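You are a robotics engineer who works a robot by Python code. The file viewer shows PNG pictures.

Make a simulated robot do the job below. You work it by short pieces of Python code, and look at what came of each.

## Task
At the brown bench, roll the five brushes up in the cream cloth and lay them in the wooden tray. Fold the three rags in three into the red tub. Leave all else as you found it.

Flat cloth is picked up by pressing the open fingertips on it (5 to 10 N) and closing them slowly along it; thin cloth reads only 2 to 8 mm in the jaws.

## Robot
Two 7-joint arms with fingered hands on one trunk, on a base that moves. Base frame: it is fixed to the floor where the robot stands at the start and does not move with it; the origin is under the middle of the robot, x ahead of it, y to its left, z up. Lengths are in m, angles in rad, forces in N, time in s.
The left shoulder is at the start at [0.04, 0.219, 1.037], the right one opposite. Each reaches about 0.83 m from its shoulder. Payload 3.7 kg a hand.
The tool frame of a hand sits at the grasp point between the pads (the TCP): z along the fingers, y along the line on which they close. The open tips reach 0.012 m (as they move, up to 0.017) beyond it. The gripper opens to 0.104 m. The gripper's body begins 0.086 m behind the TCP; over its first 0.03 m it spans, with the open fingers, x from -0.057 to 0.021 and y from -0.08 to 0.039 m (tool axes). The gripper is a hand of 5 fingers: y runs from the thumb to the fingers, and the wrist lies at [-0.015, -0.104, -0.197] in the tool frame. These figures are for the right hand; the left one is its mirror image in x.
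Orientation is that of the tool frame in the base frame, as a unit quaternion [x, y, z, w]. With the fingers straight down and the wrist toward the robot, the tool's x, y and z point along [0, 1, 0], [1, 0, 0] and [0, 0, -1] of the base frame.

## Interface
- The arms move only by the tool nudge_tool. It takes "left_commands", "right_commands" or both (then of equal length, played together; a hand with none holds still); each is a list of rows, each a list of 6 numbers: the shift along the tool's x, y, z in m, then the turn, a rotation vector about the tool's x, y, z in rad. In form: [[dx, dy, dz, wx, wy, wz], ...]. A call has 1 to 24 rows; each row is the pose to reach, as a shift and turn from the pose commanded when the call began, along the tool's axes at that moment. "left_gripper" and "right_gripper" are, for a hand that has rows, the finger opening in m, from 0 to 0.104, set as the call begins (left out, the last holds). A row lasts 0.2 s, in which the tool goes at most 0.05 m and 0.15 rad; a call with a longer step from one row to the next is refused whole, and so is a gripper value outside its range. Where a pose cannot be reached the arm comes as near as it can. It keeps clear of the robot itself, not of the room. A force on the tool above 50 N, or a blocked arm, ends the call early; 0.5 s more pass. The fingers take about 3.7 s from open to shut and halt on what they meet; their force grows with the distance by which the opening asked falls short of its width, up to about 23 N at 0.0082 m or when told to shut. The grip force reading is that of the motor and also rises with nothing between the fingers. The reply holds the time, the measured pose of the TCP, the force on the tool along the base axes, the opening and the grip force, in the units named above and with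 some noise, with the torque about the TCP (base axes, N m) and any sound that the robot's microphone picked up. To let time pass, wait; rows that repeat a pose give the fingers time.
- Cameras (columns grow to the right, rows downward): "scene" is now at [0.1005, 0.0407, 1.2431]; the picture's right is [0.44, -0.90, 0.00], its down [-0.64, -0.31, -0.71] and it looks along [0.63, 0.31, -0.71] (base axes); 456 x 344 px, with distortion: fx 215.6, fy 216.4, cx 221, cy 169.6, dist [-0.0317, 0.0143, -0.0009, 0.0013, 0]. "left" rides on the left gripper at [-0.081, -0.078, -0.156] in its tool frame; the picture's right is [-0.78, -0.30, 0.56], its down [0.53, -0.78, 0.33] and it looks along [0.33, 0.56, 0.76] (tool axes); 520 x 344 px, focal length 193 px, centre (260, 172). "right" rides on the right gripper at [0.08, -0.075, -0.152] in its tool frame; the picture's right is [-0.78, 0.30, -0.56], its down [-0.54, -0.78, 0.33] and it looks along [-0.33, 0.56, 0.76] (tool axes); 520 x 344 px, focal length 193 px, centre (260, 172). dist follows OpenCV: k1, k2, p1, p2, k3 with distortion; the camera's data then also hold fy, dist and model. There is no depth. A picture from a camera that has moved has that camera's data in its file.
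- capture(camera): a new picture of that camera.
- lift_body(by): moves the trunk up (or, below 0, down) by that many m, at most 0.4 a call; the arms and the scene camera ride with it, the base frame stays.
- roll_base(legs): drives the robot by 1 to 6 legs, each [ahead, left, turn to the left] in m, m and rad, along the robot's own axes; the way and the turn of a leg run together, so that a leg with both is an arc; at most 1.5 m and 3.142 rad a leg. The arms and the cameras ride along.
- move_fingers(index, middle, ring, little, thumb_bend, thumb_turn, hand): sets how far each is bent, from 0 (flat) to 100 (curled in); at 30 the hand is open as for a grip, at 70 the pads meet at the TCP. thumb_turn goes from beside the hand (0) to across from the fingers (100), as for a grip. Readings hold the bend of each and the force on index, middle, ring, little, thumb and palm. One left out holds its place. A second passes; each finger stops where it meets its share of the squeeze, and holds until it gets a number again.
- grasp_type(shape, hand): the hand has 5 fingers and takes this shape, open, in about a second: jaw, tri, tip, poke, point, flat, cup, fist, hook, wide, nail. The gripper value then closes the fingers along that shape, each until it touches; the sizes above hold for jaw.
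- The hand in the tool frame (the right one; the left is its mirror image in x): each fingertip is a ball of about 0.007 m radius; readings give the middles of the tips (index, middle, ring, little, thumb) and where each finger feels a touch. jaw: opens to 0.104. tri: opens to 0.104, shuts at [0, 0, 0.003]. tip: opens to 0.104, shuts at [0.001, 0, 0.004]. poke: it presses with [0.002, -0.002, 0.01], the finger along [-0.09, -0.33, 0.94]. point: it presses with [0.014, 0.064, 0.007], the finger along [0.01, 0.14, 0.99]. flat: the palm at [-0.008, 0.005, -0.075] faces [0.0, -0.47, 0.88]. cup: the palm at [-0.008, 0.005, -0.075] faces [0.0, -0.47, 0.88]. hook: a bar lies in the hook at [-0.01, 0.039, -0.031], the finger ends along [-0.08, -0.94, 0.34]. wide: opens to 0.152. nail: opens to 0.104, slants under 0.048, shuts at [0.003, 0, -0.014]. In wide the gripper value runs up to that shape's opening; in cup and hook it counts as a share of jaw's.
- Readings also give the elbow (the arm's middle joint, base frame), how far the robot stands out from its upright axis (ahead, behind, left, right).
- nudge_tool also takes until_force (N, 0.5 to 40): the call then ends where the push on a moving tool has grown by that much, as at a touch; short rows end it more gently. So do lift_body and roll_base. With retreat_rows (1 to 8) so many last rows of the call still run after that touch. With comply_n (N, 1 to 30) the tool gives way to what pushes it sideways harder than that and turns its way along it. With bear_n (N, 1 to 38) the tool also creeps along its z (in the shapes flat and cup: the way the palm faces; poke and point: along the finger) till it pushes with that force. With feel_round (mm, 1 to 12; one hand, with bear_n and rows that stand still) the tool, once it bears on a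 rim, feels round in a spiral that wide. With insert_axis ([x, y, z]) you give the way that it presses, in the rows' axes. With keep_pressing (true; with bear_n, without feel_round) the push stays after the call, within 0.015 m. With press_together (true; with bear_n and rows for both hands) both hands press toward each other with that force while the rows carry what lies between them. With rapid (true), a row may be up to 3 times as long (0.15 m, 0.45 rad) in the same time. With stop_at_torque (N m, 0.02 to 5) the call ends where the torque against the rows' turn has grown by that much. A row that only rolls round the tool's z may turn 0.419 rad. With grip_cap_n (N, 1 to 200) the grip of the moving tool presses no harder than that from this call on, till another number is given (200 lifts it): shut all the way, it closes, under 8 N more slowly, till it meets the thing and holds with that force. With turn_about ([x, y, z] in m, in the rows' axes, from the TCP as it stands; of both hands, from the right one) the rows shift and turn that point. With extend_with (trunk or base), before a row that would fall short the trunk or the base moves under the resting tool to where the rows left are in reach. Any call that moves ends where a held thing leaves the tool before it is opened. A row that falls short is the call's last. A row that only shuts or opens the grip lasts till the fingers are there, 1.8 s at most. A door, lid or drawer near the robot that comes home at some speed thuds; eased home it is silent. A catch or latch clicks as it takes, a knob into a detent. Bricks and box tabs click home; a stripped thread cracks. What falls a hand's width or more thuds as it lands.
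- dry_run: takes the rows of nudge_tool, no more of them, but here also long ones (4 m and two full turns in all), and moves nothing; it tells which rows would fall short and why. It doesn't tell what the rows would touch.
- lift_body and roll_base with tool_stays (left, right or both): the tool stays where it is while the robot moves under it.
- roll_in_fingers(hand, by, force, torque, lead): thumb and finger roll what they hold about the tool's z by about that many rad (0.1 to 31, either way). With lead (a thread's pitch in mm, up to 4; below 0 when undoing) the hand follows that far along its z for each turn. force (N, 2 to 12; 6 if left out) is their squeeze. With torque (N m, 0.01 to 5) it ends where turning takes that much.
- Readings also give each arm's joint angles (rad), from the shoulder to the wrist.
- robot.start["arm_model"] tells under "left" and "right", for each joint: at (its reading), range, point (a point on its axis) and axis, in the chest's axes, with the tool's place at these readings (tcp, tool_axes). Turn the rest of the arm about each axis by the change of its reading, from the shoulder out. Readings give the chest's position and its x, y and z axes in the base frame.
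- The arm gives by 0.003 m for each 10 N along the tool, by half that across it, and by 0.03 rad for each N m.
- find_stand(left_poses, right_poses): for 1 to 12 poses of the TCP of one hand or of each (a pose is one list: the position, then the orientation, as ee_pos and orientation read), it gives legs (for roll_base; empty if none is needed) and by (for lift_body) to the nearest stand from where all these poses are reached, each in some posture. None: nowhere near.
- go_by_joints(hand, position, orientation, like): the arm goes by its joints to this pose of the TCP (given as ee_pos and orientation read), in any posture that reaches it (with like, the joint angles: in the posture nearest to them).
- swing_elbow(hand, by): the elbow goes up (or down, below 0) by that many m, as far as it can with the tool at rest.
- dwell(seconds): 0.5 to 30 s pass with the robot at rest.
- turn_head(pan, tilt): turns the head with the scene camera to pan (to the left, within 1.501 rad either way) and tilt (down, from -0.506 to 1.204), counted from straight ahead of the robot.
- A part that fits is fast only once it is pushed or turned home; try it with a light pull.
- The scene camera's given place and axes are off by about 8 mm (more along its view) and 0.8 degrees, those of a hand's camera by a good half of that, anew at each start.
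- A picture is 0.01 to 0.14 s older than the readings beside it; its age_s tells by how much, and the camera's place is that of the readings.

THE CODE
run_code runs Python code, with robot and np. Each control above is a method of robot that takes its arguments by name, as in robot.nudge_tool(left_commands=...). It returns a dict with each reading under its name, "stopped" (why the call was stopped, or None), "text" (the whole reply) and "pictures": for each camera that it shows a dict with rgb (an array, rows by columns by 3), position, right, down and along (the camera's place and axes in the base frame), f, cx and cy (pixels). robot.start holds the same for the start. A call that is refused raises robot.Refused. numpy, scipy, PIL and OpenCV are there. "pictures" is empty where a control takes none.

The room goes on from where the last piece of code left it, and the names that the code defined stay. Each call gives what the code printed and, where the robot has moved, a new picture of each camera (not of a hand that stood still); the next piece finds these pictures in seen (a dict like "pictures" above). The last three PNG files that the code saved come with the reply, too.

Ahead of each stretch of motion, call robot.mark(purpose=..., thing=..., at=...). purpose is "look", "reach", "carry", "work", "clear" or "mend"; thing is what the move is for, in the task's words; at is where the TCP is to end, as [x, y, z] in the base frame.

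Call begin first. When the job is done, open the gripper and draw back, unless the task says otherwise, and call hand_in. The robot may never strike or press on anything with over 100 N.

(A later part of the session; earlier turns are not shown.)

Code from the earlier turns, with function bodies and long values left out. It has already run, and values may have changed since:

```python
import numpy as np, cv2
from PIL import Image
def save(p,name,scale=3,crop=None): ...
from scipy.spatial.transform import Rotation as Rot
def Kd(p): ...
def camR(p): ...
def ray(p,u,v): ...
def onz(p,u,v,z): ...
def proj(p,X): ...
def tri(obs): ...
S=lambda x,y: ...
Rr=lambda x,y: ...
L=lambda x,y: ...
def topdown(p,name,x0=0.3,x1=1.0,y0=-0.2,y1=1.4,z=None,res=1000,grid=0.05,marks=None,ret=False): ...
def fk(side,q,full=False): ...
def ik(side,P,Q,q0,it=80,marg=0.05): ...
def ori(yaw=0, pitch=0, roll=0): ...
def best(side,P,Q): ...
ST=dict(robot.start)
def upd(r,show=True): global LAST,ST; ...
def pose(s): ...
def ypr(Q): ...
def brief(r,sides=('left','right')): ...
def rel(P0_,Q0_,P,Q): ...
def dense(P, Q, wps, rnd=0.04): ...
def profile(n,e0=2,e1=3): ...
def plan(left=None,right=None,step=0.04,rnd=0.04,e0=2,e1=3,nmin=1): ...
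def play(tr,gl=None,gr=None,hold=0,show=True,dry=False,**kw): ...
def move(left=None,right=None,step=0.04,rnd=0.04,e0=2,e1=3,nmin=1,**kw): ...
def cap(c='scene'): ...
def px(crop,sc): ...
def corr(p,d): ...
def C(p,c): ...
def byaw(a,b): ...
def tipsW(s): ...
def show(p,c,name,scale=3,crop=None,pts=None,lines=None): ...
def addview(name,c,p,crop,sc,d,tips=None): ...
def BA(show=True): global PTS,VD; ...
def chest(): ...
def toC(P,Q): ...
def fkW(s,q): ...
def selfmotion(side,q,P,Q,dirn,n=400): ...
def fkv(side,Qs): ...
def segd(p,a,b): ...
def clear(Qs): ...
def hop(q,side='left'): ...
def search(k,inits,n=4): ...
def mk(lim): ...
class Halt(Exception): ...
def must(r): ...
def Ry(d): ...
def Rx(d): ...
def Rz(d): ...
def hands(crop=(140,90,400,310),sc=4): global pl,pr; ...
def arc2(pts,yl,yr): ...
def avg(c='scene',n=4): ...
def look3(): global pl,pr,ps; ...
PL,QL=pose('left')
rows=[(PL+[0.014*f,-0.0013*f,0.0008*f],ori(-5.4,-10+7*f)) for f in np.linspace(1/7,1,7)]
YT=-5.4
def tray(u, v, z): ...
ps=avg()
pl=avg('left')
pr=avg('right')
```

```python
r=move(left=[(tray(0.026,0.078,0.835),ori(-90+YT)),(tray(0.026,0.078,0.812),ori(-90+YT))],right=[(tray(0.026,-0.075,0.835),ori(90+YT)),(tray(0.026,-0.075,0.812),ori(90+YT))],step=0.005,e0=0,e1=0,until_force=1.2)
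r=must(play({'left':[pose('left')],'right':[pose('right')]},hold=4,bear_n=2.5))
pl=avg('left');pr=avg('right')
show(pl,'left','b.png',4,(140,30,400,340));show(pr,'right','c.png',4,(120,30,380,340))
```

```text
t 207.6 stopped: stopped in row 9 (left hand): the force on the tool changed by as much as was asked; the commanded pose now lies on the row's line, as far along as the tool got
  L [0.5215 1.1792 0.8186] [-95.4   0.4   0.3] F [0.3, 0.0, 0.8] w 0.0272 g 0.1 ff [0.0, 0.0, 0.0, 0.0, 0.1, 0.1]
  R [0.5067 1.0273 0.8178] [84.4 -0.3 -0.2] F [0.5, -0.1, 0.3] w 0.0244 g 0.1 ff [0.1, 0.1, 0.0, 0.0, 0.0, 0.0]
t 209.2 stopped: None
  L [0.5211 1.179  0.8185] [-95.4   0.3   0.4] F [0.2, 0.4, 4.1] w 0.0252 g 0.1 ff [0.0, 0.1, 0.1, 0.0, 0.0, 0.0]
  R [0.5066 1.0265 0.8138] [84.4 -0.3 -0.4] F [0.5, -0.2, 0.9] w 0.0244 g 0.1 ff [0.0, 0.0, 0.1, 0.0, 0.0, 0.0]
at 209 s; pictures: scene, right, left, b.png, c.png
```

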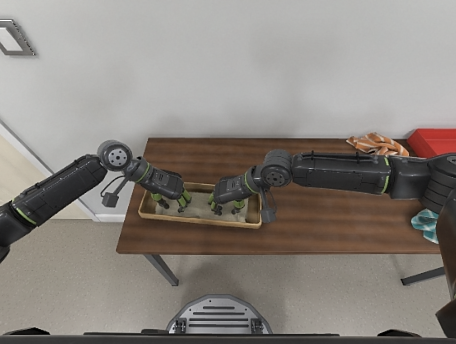

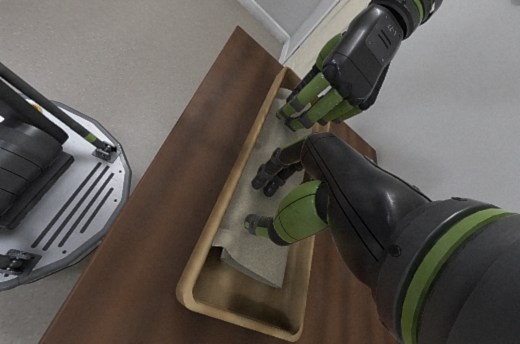

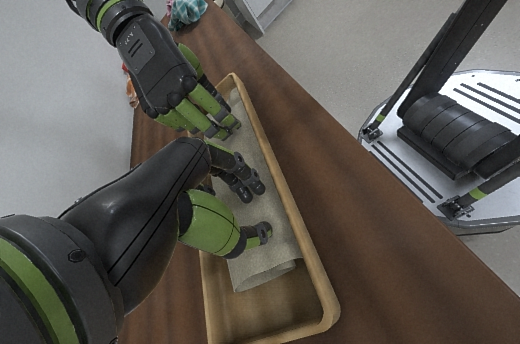

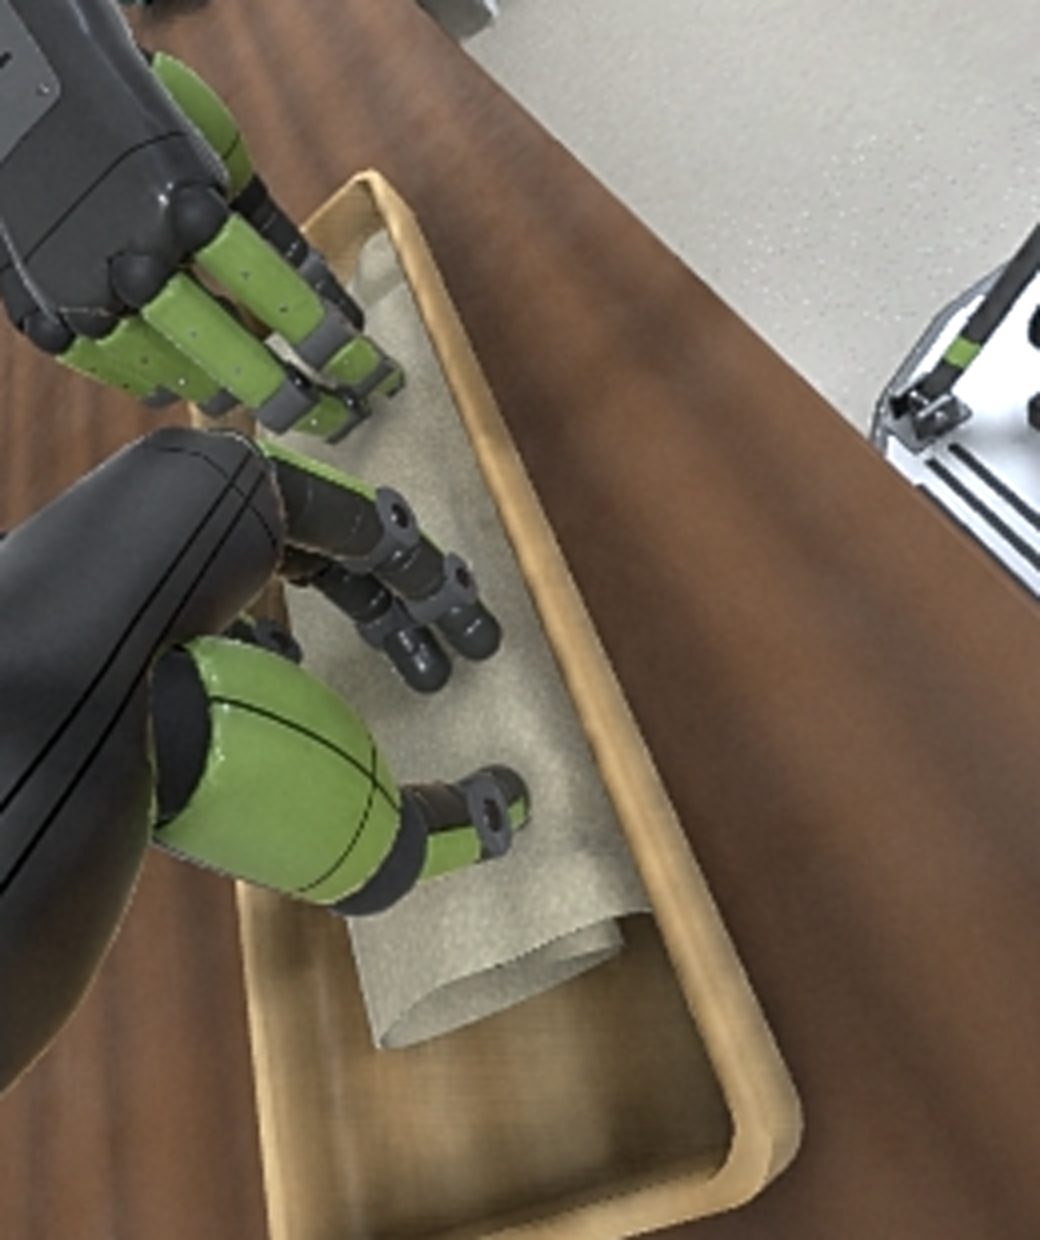

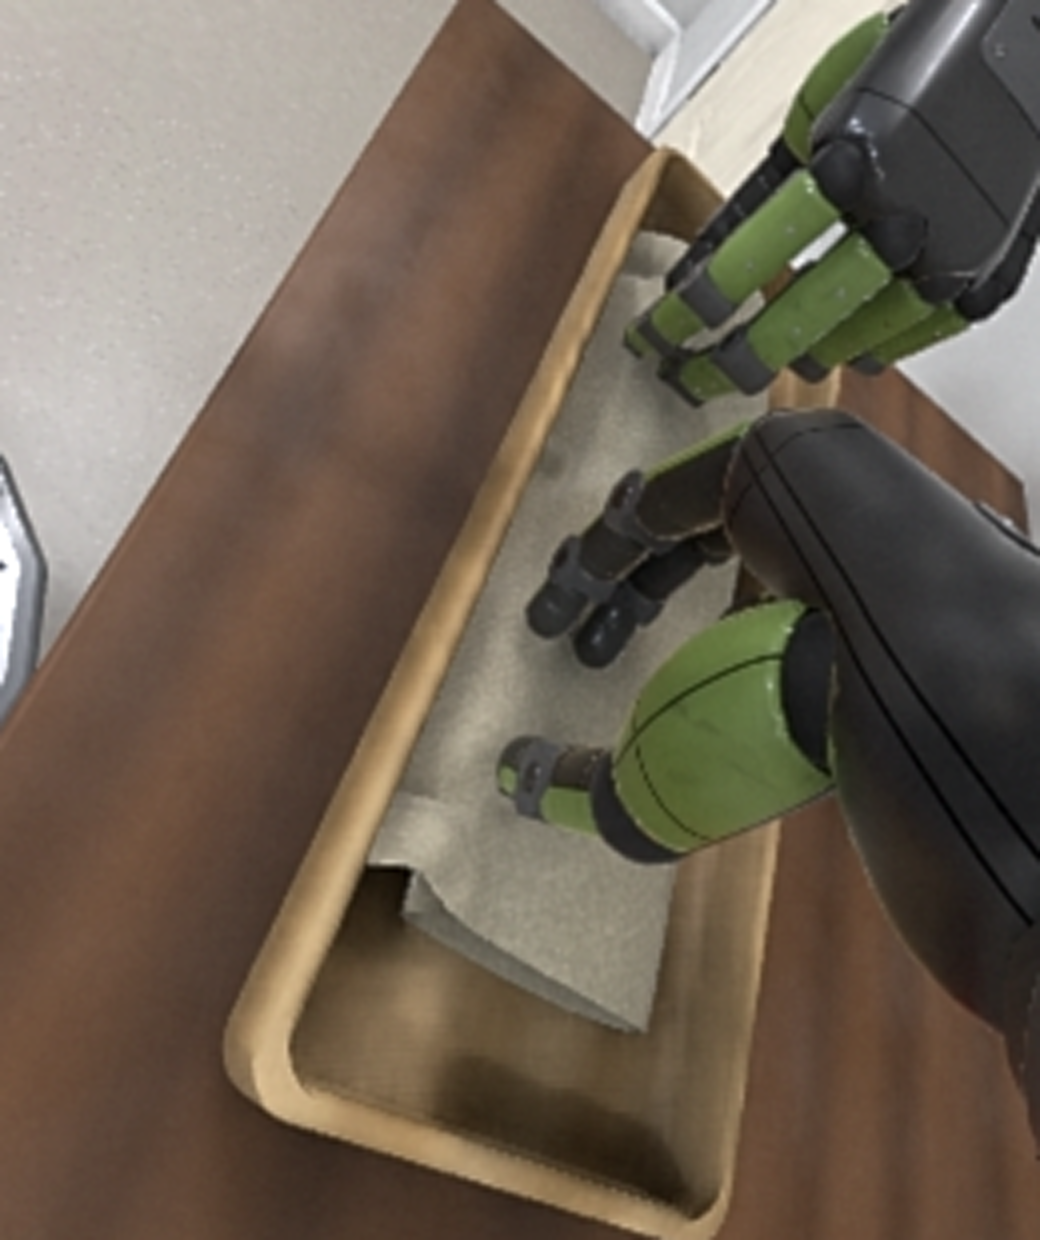

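```python
print({k:(v if k not in('pictures','text') else '...') for k,v in ST.items()})
for cam in ['scene','left','right']:
    p=cap(cam); save(p,cam+'.png',2)
```

```text
{'stopped': None, 'text': '...', 'time_s': 209.2, 'left_ee_pos': [0.5211, 1.179, 0.8185], 'left_orientation': [0.999, -0.047, 0.003, 0.003], 'left_wrist_force': [0.2, 0.4, 4.1], 'left_ft_torque': [0.08, 0.0, -0.01], 'left_width': 0.0252, 'left_grasp_force': 0.1, 'left_shape': 'tri', 'left_bend': [60.0, 60.0, 95.0, 96.0, 61.0, 100.0], 'left_finger forces': [0.0, 0.1, 0.1, 0.0, 0.0, 0.0], 'left_fingertips': [[-0.009, 0.0202, 0.0048], [0.0092, 0.0202, 0.004], [0.0249, -0.0076, -0.0561], [0.0356, -0.0082, -0.0618], [0.0001, -0.0212, 0.003]], 'left_joint angles': [0.717, 0.782, -0.942, 1.785, 1.517, -1.223, -0.942], 'left_elbow': [0.3261, 1.48, 1.007], 'right_ee_pos': [0.5066, 1.0265, 0.8138], 'right_orientation': [0.049, 0.999, -0.003, 0.003], 'right_wrist_force': [0.5, -0.2, 0.9], 'right_ft_torque': [-0.02, 0.07, 0.03], 'right_width': 0.0244, 'right_grasp_force': 0.1, 'right_shape': 'tri', 'right_bend': [60.0, 60.0, 95.0, 96.0, 61.0, 100.0], 'right_finger forces': [0.0, 0.0, 0.1, 0.0, 0.0, 0.0], 'right_fingertips': [[0.0083, 0.0196, 0.004], [-0.0089, 0.0204, 0.004], [-0.025, -0.0079, -0.0544], [-0.0369, -0.0079, -0.0623], [0.0003, -0.0212, 0.0035]], 'right_joint angles': [1.246, 0.641, -1.717, 1.866, 1.379, -0.702, -0.283], 'right_elbow': [0.4109, 0.656, 1.0891], 'trunk travel left (down, up)': [-0.414, 0.058], 'robot x, y, heading': [0.1198, 1.0507, -0.008], 'stands out': [0.48, 0.33, 0.51, 0.46], 'chest position': [0.123, 1.0496, 1.1765], 'chest axes': [[1.0, -0.003, -0.0018], [0.003, 1.0, -0.0003], [0.0018, 0.0003, 1.0]], 'head pan, tilt': [0.0, 0.901], 'pictures': '...', 'arm_model': {'left': {'at':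 [2.50769, 0.23597, 1.22191, 2.2698, 1.17635, 1.59715, 0.58591], 'range': [[-1.15192, 2.96706], [-0.40143, 2.56563], [-2.56563, 2.56563], [0.03491, 2.51327], [-2.86234, 2.86234], [-2.00713, 2.00713], [-3.00197, 3.00197]], 'point': [[0.0394, 0.1491, 0.0008], [0.0394, 0.2176, 0.0009], [0.0941, 0.2398, 0.0755], [0.2138, 0.3097, 0.2502], [0.1536, 0.3766, 0.2171], [0.018, 0.486, 0.1207], [0.0513, 0.4859, 0.0769]], 'axis': [[0.0, -1.0, -0.0014], [-0.8061, -0.0009, 0.5918], [-0.5754, -0.2327, -0.7841], [-0.7102, -0.3333, 0.6201], [0.6807, -0.5497, 0.4842], [-0.4386, -0.8353, -0.3316], [-0.6045, 0.0011, 0.7966]], 'slides': [False, False, False, False, False, False, False], 'tcp': [0.1232, 0.4706, -0.0761], 'tool_axes': [[-0.0023, 1.0, -0.0031], [1.0, 0.0023, 0.0033], [0.0033, -0.0031, -1.0]]}, 'right': {'at': [2.00975, 0.23405, -1.43536, 1.82631, 1.40377, -1.70746, 1.57132], 'range': [[-1.15192, 2.96706], [-0.40143, 2.56563], [-2.56563, 2.56563], [0.03491, 2.51327], [-2.86234, 2.86234], [-2.00713, 2.00713], [-3.00197, 3.00197]], 'point': [[0.0394, -0.1521, 0.0004], [0.0394, -0.2206, 0.0003], [0.1231, -0.2428, 0.0397], [0.3216, -0.2751, 0.1359], [0.3322, -0.1819, 0.1553], [0.3169, 0.0154, 0.1771], [0.3497, 0.0153, 0.133]], 'axis': [[0.0, -1.0, -0.0014], [0.4256, 0.0013, -0.9049], [0.8803, -0.2325, 0.4136], [-0.45, -0.1326, 0.8831], [-0.0768, 0.991, 0.1096], [0.8025, -0.0038, 0.5967], [0.5967, -0.0025, -0.8025]], 'slides': [False, False, False, False, False, False, False], 'tcp': [0.4201, 0.03, -0.0208], 'tool_axes': [[0.005, 1.0, 0.0006], [1.0, -0.005, -0.0064], [-0.0064, 0.0006, -1.0]]}}, "left joints allow a turn about the tool's z of": [2.618, -2.269], "right joints allow a turn about the tool's z of": [1.92, -2.967], 'stopped in row 13 (left hand)': "the force on the tool changed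 by as much as was asked; the commanded pose now lies on the row's line, as far along as the tool got", 'left_mean force': [0.33, 0.09, 2.47], 'left_touch': [None, None, None, None, [-0.0008, -0.0283, 0.0059]], 'right_mean force': [0.49, -0.07, 0.32], 'right_touch': [[0.008, 0.0064, 0.0053], [-0.008, 0.0044, 0.0046], None, None, [0.0006, -0.0109, 0.0084]], 'stopped in row 10 (left hand)': "the force on the tool changed by as much as was asked; the commanded pose now lies on the row's line, as far along as the tool got", 'stopped in row 3 (right hand)': 'the held thing left the tool; the commanded pose is now the measured one', 'stopped in row 6 (left hand)': "the force on the tool changed by as much as was asked; the commanded pose now lies on the row's line, as far along as the tool got", 'stopped in row 3 (left hand)': 'the held thing left the tool; the commanded pose is now the measured one', 'stopped in row 9 (left hand)': "the force on the tool changed by as much as was asked; the commanded pose now lies on the row's line, as far along as the tool got"}
at 209 s; pictures: scene.png, left.png, right.png
```

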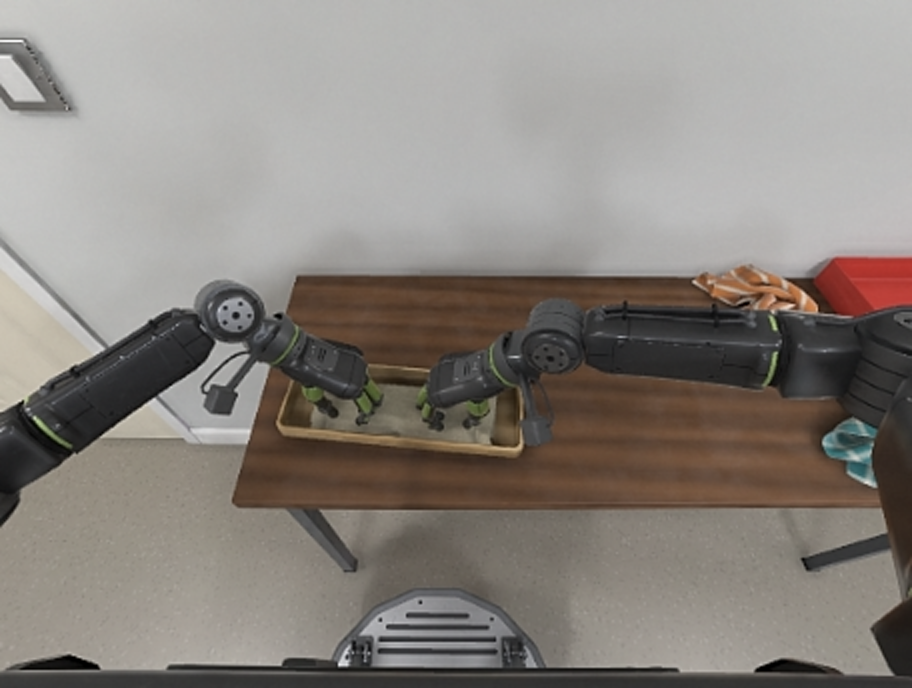

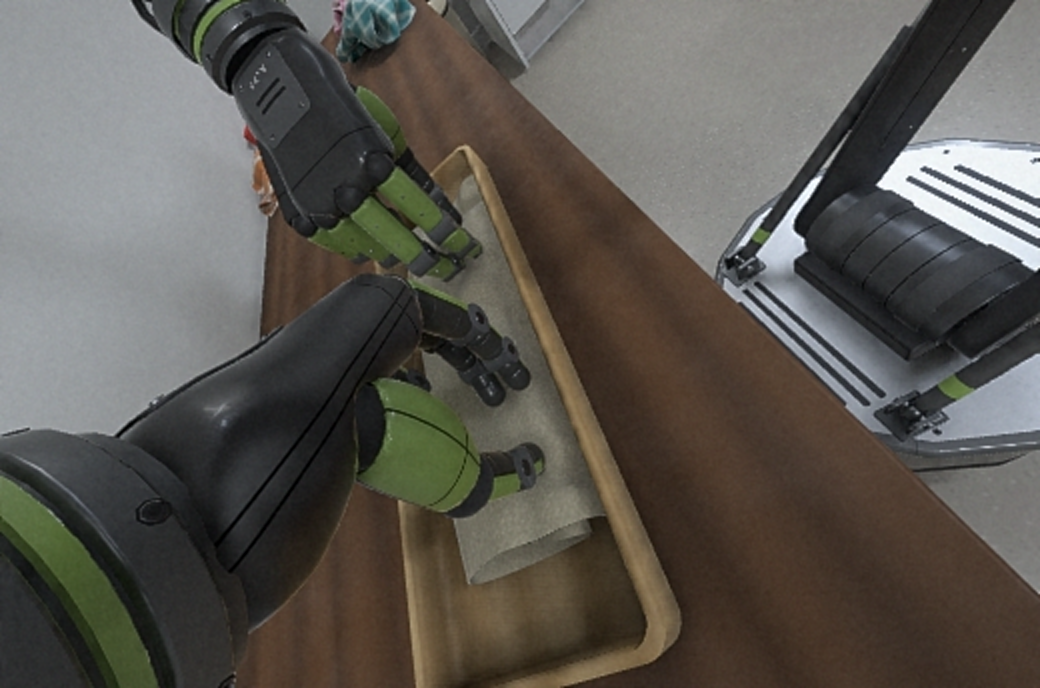

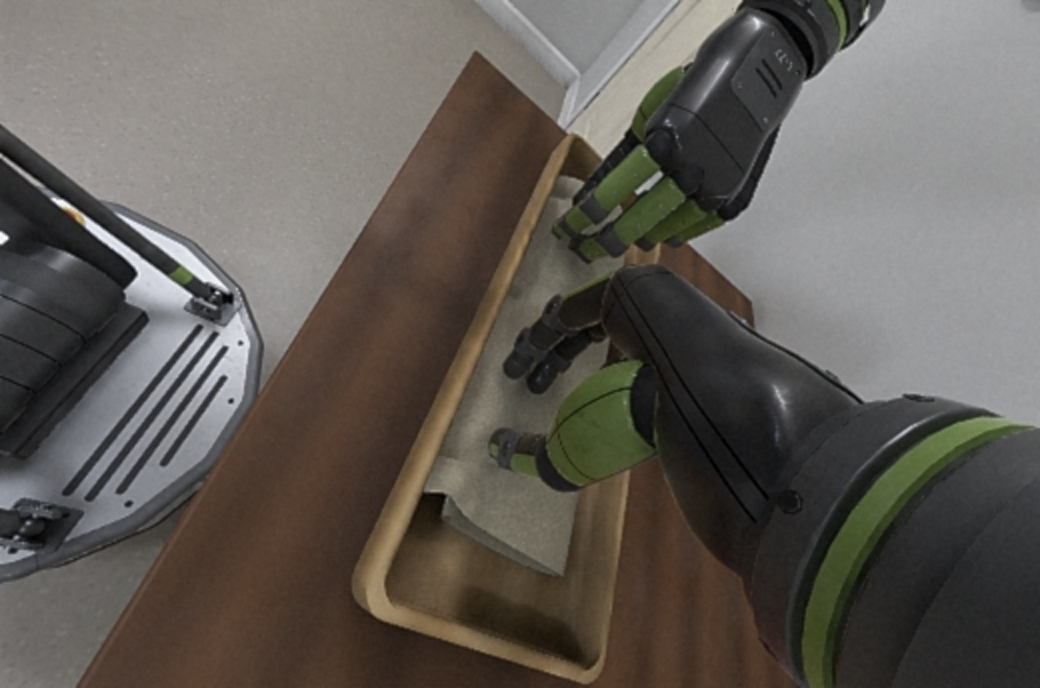

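```python
pl=avg('left',6);pr=avg('right',6)
show(pl,'left','a.png',6,(195,170,350,320));show(pr,'right','b.png',6,(170,170,325,320))
```

```text
at 209 s; pictures: a.png, b.png
```

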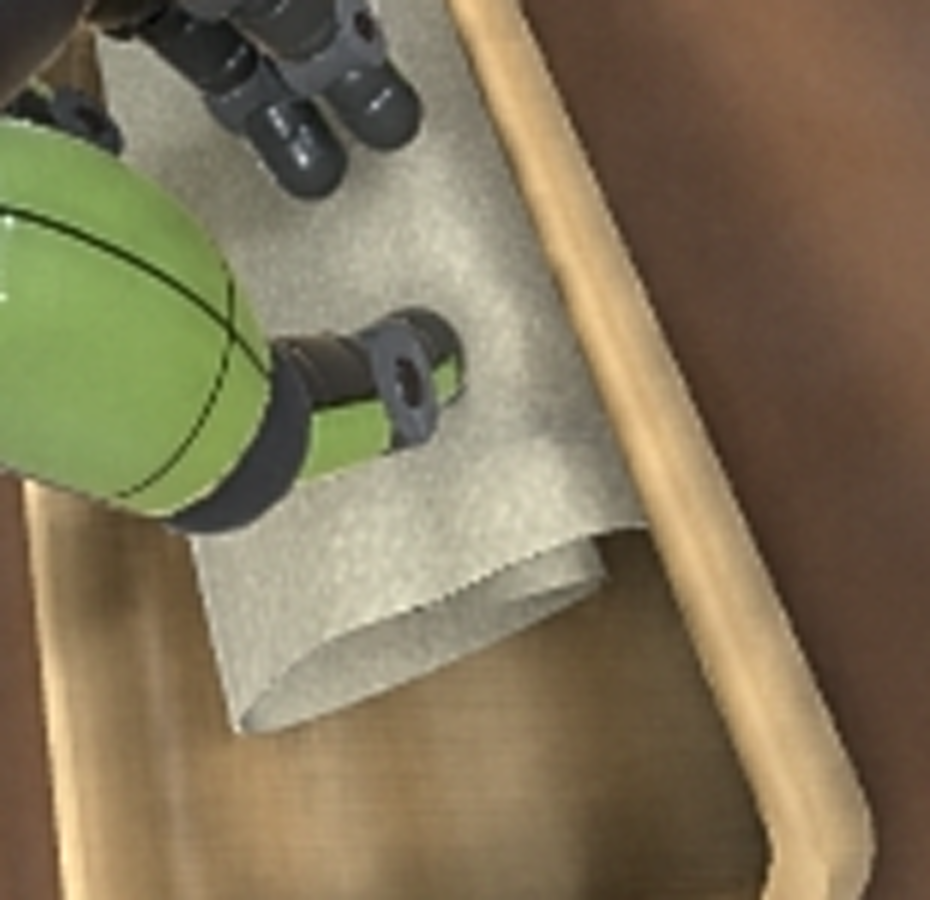

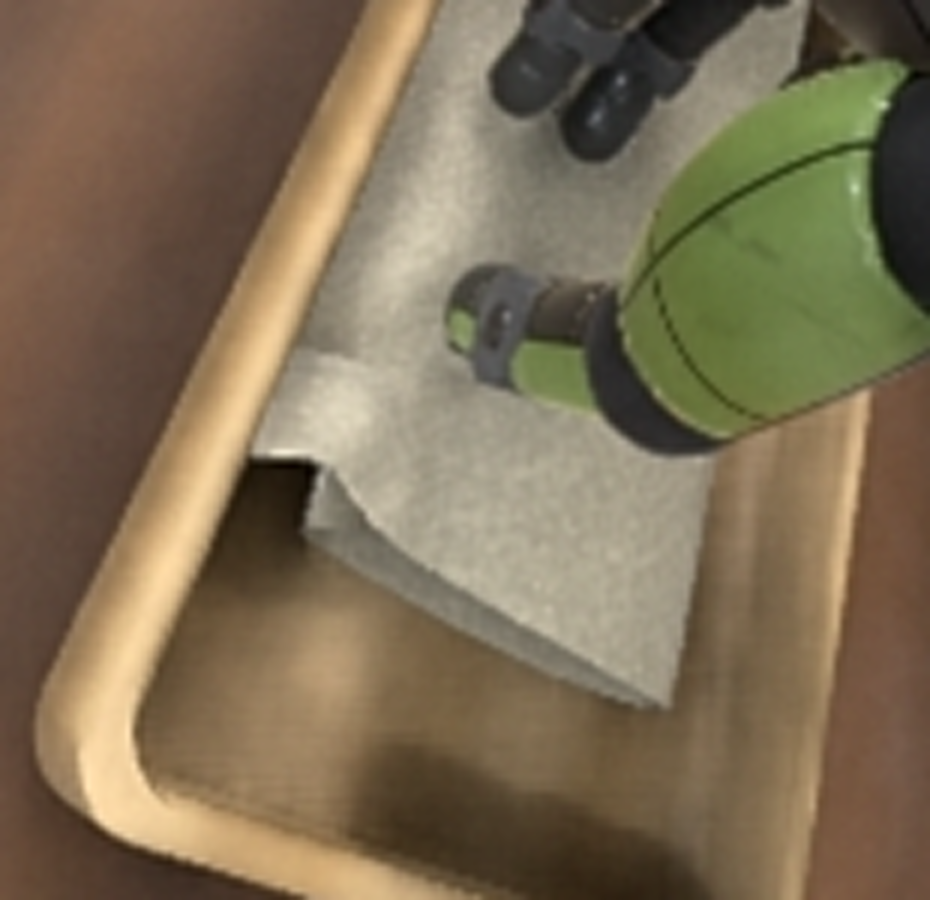

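```python
robot.mark(purpose='mend',thing='cream cloth roll: pinch the outer layer to snug it',at=list(map(float,tray(0.026,0,0.816))))
ds=[.003,.006,.009,.0115,.013,.013,.013,.013]
rows=[[0,d,0,0,0,0] for d in ds]
r=upd(robot.nudge_tool(left_commands=rows,right_commands=rows,left_gripper=0,right_gripper=0,bear_n=3,grip_cap_n=15))
print(r['text'][:300])
hands((170,110,370,320),4)
```

```text
t 211.3 stopped: None
  L [0.5203 1.1663 0.8192] [-95.4   0.3   0.2] F [0.1, -0.1, 1.4] w 0.0 g 14.6 ff [0.1, 0.0, 0.0, 0.0, 0.0, 0.0]
  R [0.5083 1.0395 0.8113] [84.4 -0.3 -0.2] F [0.4, -0.3, 1.3] w 0.0 g 15.8 ff [0.0, 0.0, 0.0, 0.0, 0.0, 0.1]
time_s: 211.3
left_ee_pos: [0.5203, 1.1663, 0.8192]
left_orientation: [0.999, -0.047, 0.002, 0.003]
left_wrist_force: [0.1, -0.1, 1.4]
left_mean force: [0.21, 0.22, 2.54]
left_ft_torque: [0.04, -0.01, -0.01]
left_width: 0.0
left_grasp_force: 14.6
left_shape: tri
left_bend: [71.0, 72.0, 99.0, 100.0,
at 212 s; pictures: scene, right, left, a.png, b.png
```

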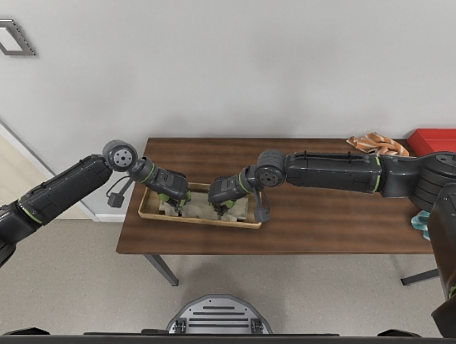

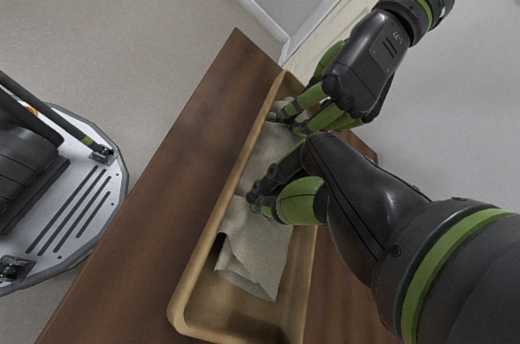

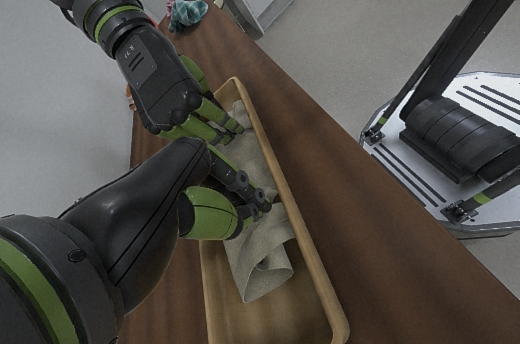

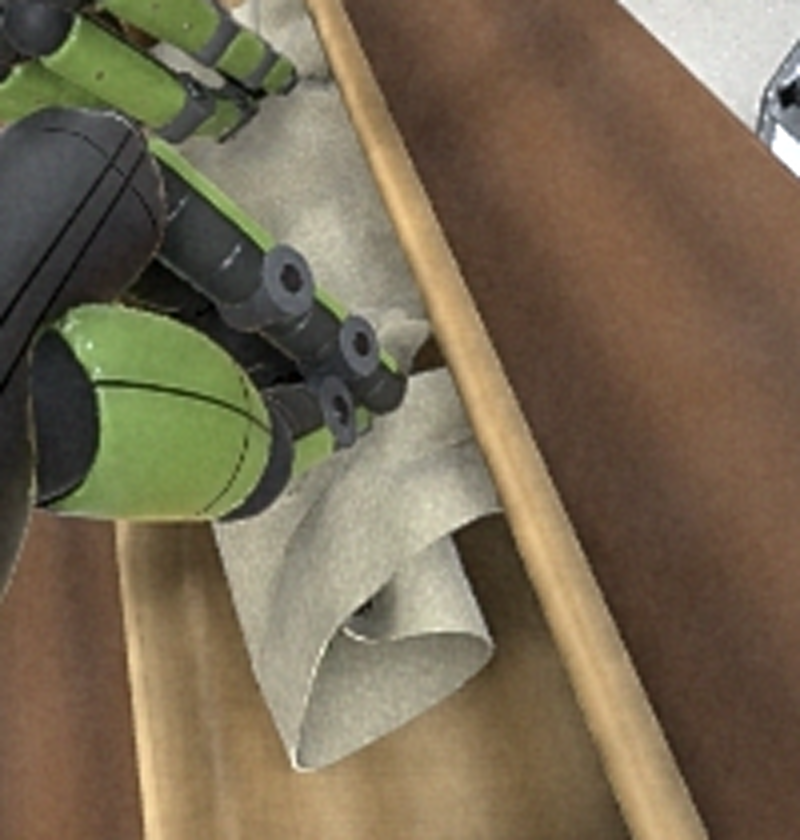

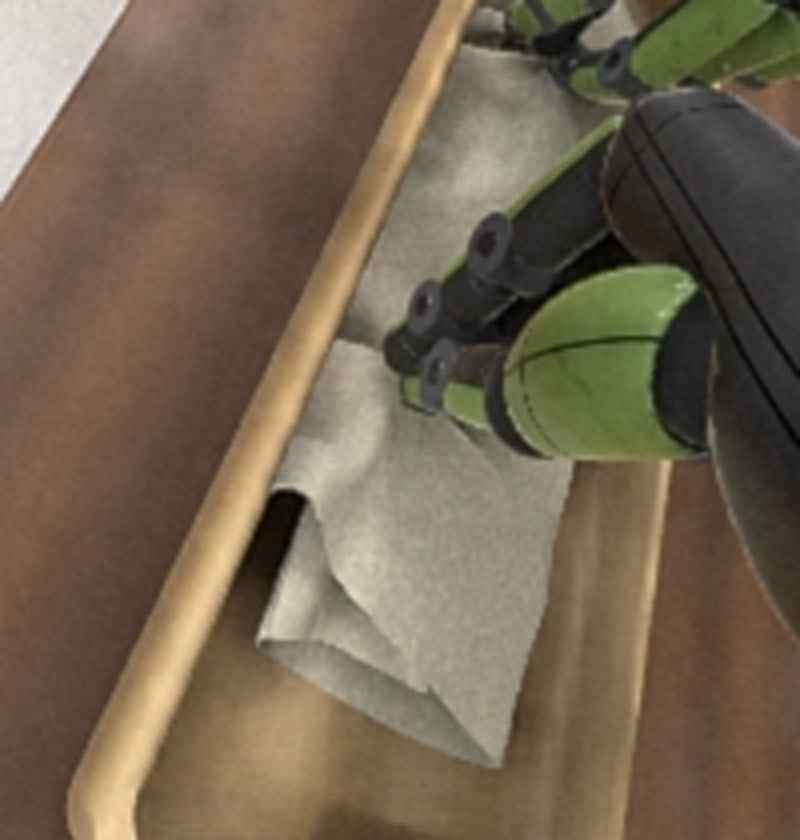

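```python
PL0,QL0=pose('left');PR0,QR0=pose('right')
eu=np.array([np.cos(np.radians(YT)),np.sin(np.radians(YT)),0]);ev=np.array([-eu[1],eu[0],0]);ez=np.array([0,0,1.])
def uvz(P): d=np.array(P)-tray(0,0,0);return np.array([d@eu,d@ev,P[2]])
print(uvz(PL0),uvz(PR0))
def both(pts):
    # (du,dz,theta) relative to the pinch poses
    Rv=lambda a:Rot.from_rotvec(ev*np.radians(a)).as_matrix()
    return dict(left=[(PL0+du*eu+dz*ez,Rv(a)@QL0) for du,dz,a in pts],right=[(PR0+du*eu+(dz+0.003)*ez,Rv(a)@QR0) for du,dz,a in pts])
robot.mark(purpose='mend',thing='cream cloth roll: lift the outer layer to gather the brushes',at=list(map(float,tray(0.055,0,0.866))))
r=move(**both([(0.006,0.022,0),(0.029,0.048,0)]),step=0.012,rnd=0.015)
hands((170,110,370,320),4)
```

```text
[0.0263 0.0651 0.8192] [ 0.0263 -0.0623  0.8113]
t 213.5 stopped: None
  L [0.5491 1.1632 0.8671] [-95.3   0.3   0.4] F [-0.3, -0.1, 0.2] w 0.0 g 2.9 ff [0.0, 0.0, 0.0, 0.0, 0.1, 0.0]
  R [0.5368 1.0367 0.8616] [84.5 -0.3 -0.2] F [0.4, -0.2, 0.5] w 0.0 g 3.1 ff [0.0, 0.0, 0.1, 0.0, 0.0, 0.0]
at 214 s; pictures: scene, right, left, a.png, b.png
```

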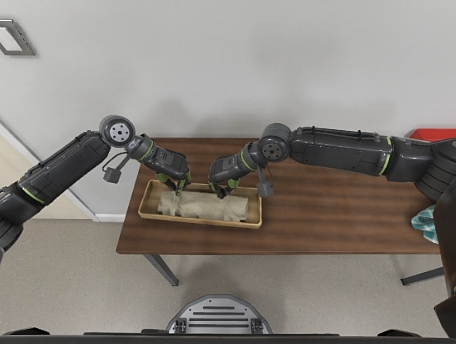

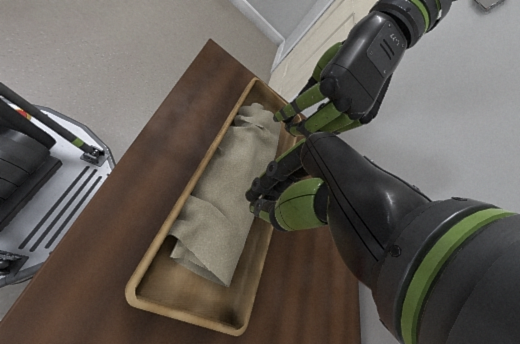

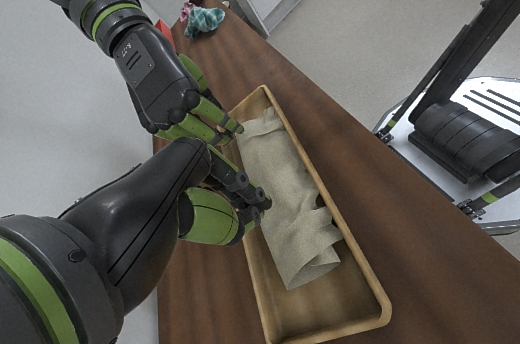

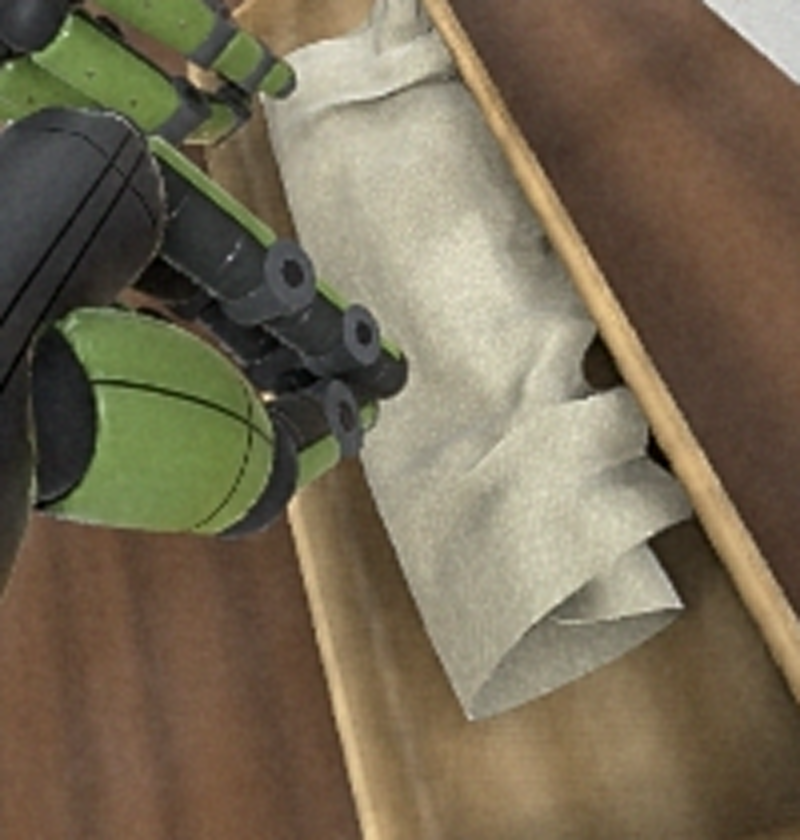

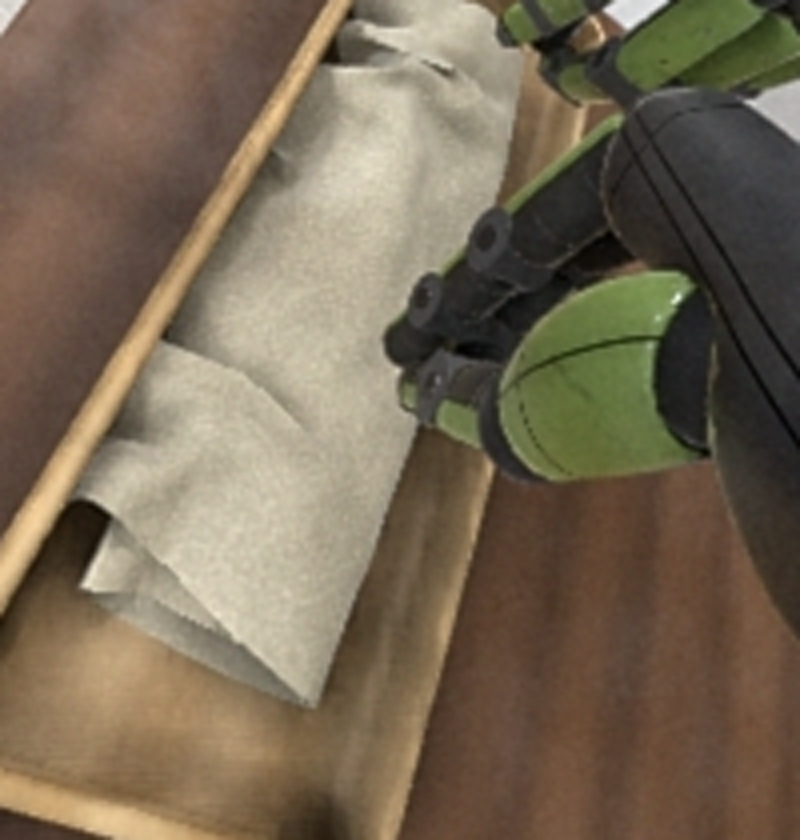

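```python
pl=avg('left',8);pr=avg('right',8);ps=avg('scene',8)
def traymap(p,cam,name,z,res=4000,u0=-0.03,u1=0.14,v0=-0.19,v1=0.19,gain=True):
    q=C(p,cam)
    H=int((u1-u0)*res);W=int((v1-v0)*res)
    U,V=np.meshgrid(u1-(np.arange(H)+.5)/res,v1-(np.arange(W)+.5)/res,indexing='ij')
    pts=tray(0,0,z)+U[...,None]*eu+V[...,None]*ev
    uv=np.array(proj(q,pts.reshape(-1,3))).reshape(H,W,2).astype(np.float32)
    im=cv2.remap(np.ascontiguousarray(p['rgb']),uv[...,0],uv[...,1],cv2.INTER_CUBIC).astype(np.float32)
    im=np.clip(im*min(2.2,215/np.percentile(im,98)),0,255).astype(np.uint8)
    ov=im.copy()
    for u in np.arange(-0.02,u1,0.02):
        r=int((u1-u)*res);cv2.line(ov,(0,r),(W,r),(255,255,255),1)
    for v in np.arange(-0.18,v1,0.02):
        c=int((v1-v)*res);cv2.line(ov,(c,0),(c,H),(255,255,255),1)
    im=cv2.addWeighted(im,.8,ov,.2,0)
    for u in np.arange(-0.02,u1,0.02): cv2.putText(im,'%d'%round(u*1000),(2,int((u1-u)*res)-2),0,.45,(255,255,0),1,cv2.LINE_AA)
    for v in np.arange(-0.18,v1,0.02): cv2.putText(im,'%d'%round(v*1000),(int((v1-v)*res)-12,12),0,.45,(0,255,255),1,cv2.LINE_AA)
    if name: Image.fromarray(im).save(name)
    return im
traymap(pl,'left','a.png',0.805,3400);traymap(pr,'right','b.png',0.800,3400);traymap(ps,'scene','c.png',0.803,3400)
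```

```text
at 214 s; pictures: a.png, b.png, c.png
```

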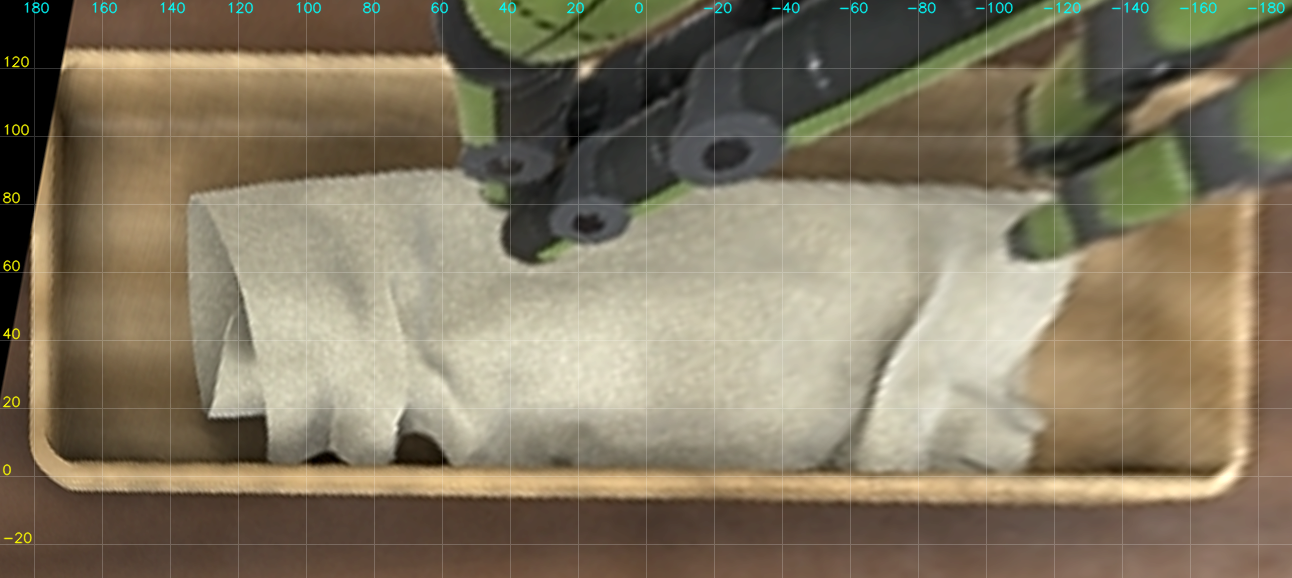

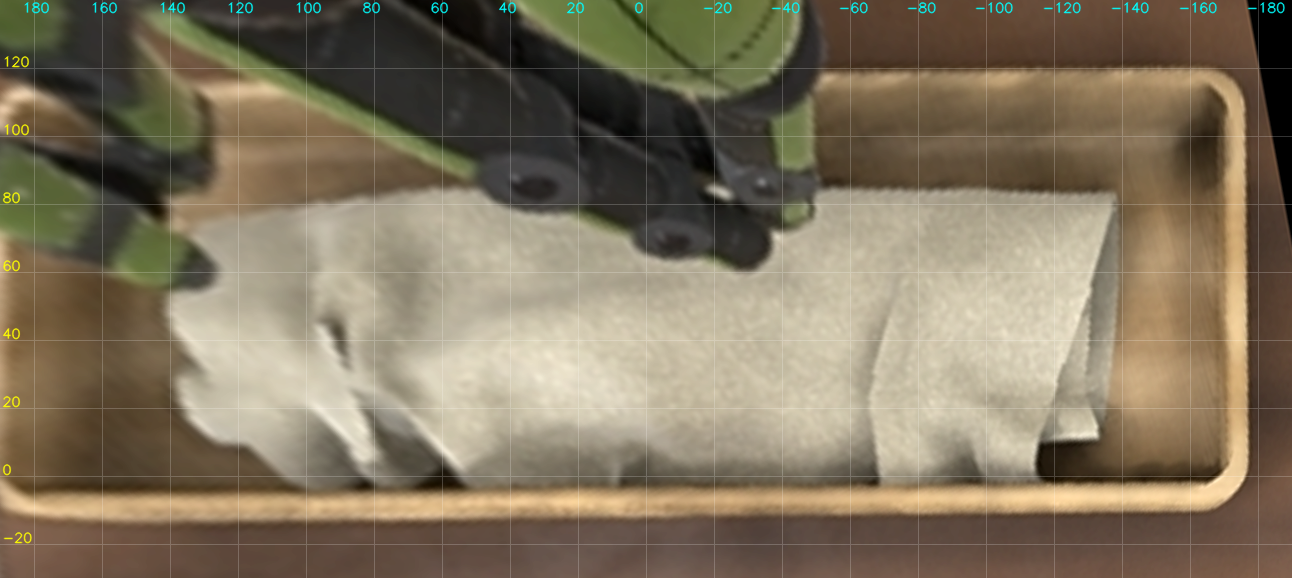

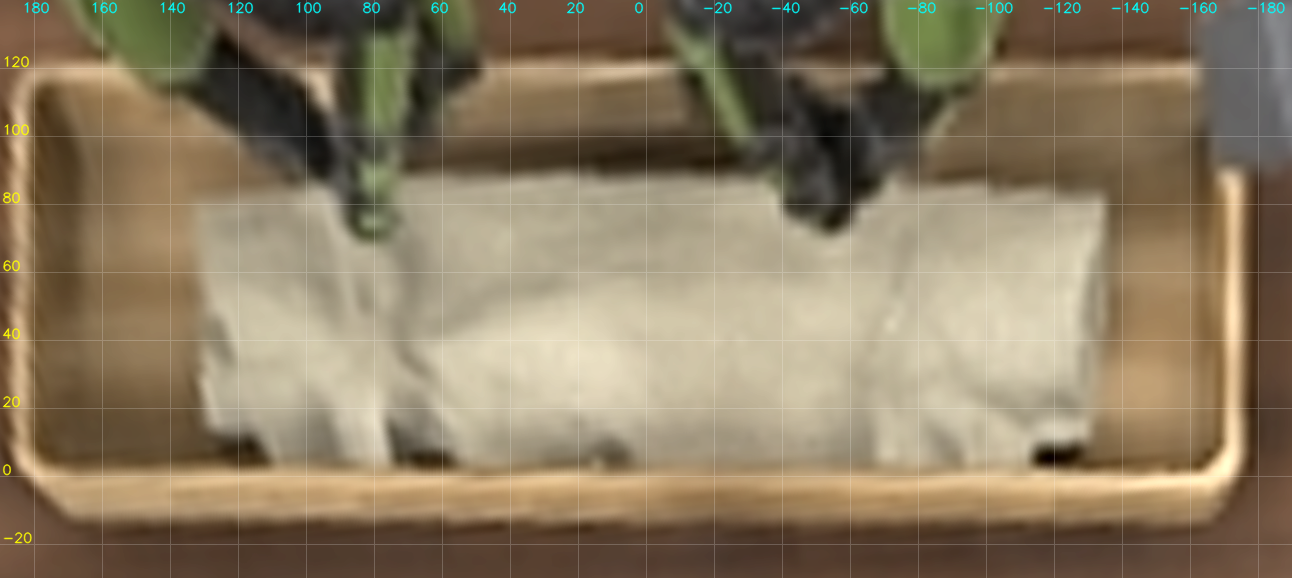

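```python
robot.mark(purpose='mend',thing='cream cloth roll: pinch the ridges of the outer layer',at=list(map(float,tray(0.028,0,0.816))))
QL=ori(-90+YT);QR=ori(90+YT)
r=must(move(left=[(tray(0.030,0.071,0.848),QL),(tray(0.030,0.071,0.824),QL)],right=[(tray(0.027,-0.074,0.842),QR),(tray(0.027,-0.074,0.817),QR)],step=0.012,rnd=0.015,gl=0.032,gr=0.032,nmin=7))
z=[[0]*6]*6
r=upd(robot.nudge_tool(left_commands=z,right_commands=z,bear_n=5))
print(r.get('left_touch'),r.get('right_touch'))
hands((170,110,370,320),4)
```

```text
t 216.7 stopped: None
  L [0.5241 1.1714 0.8249] [-95.4  -0.1  -0.2] F [0.0, 0.1, 0.3] w 0.0338 g 0.1 ff [0.0, 0.0, 0.0, 0.0, 0.0, 0.1]
  R [0.5078 1.028  0.8173] [84.5  0.2  0.2] F [0.6, -0.2, 0.1] w 0.031 g 0.0 ff [0.0, 0.0, 0.1, 0.0, 0.0, 0.0]
t 218.4 stopped: None
  L [0.5242 1.1714 0.8191] [-95.3  -0.3  -0.1] F [-1.1, 0.9, 6.9] w 0.0308 g 0.0 ff [0.0, 0.0, 0.1, 0.0, 0.1, 0.0]
  R [0.5068 1.0288 0.8112] [84.6  0.6  0.1] F [-0.3, 0.1, 5.6] w 0.0312 g 0.0 ff [5.2, 0.0, 0.1, 0.0, 0.0, 0.1]
None [[0.0056, 0.0238, 0.0129], None, None, None, None]
at 218 s; pictures: scene, right, left, a.png, b.png
```

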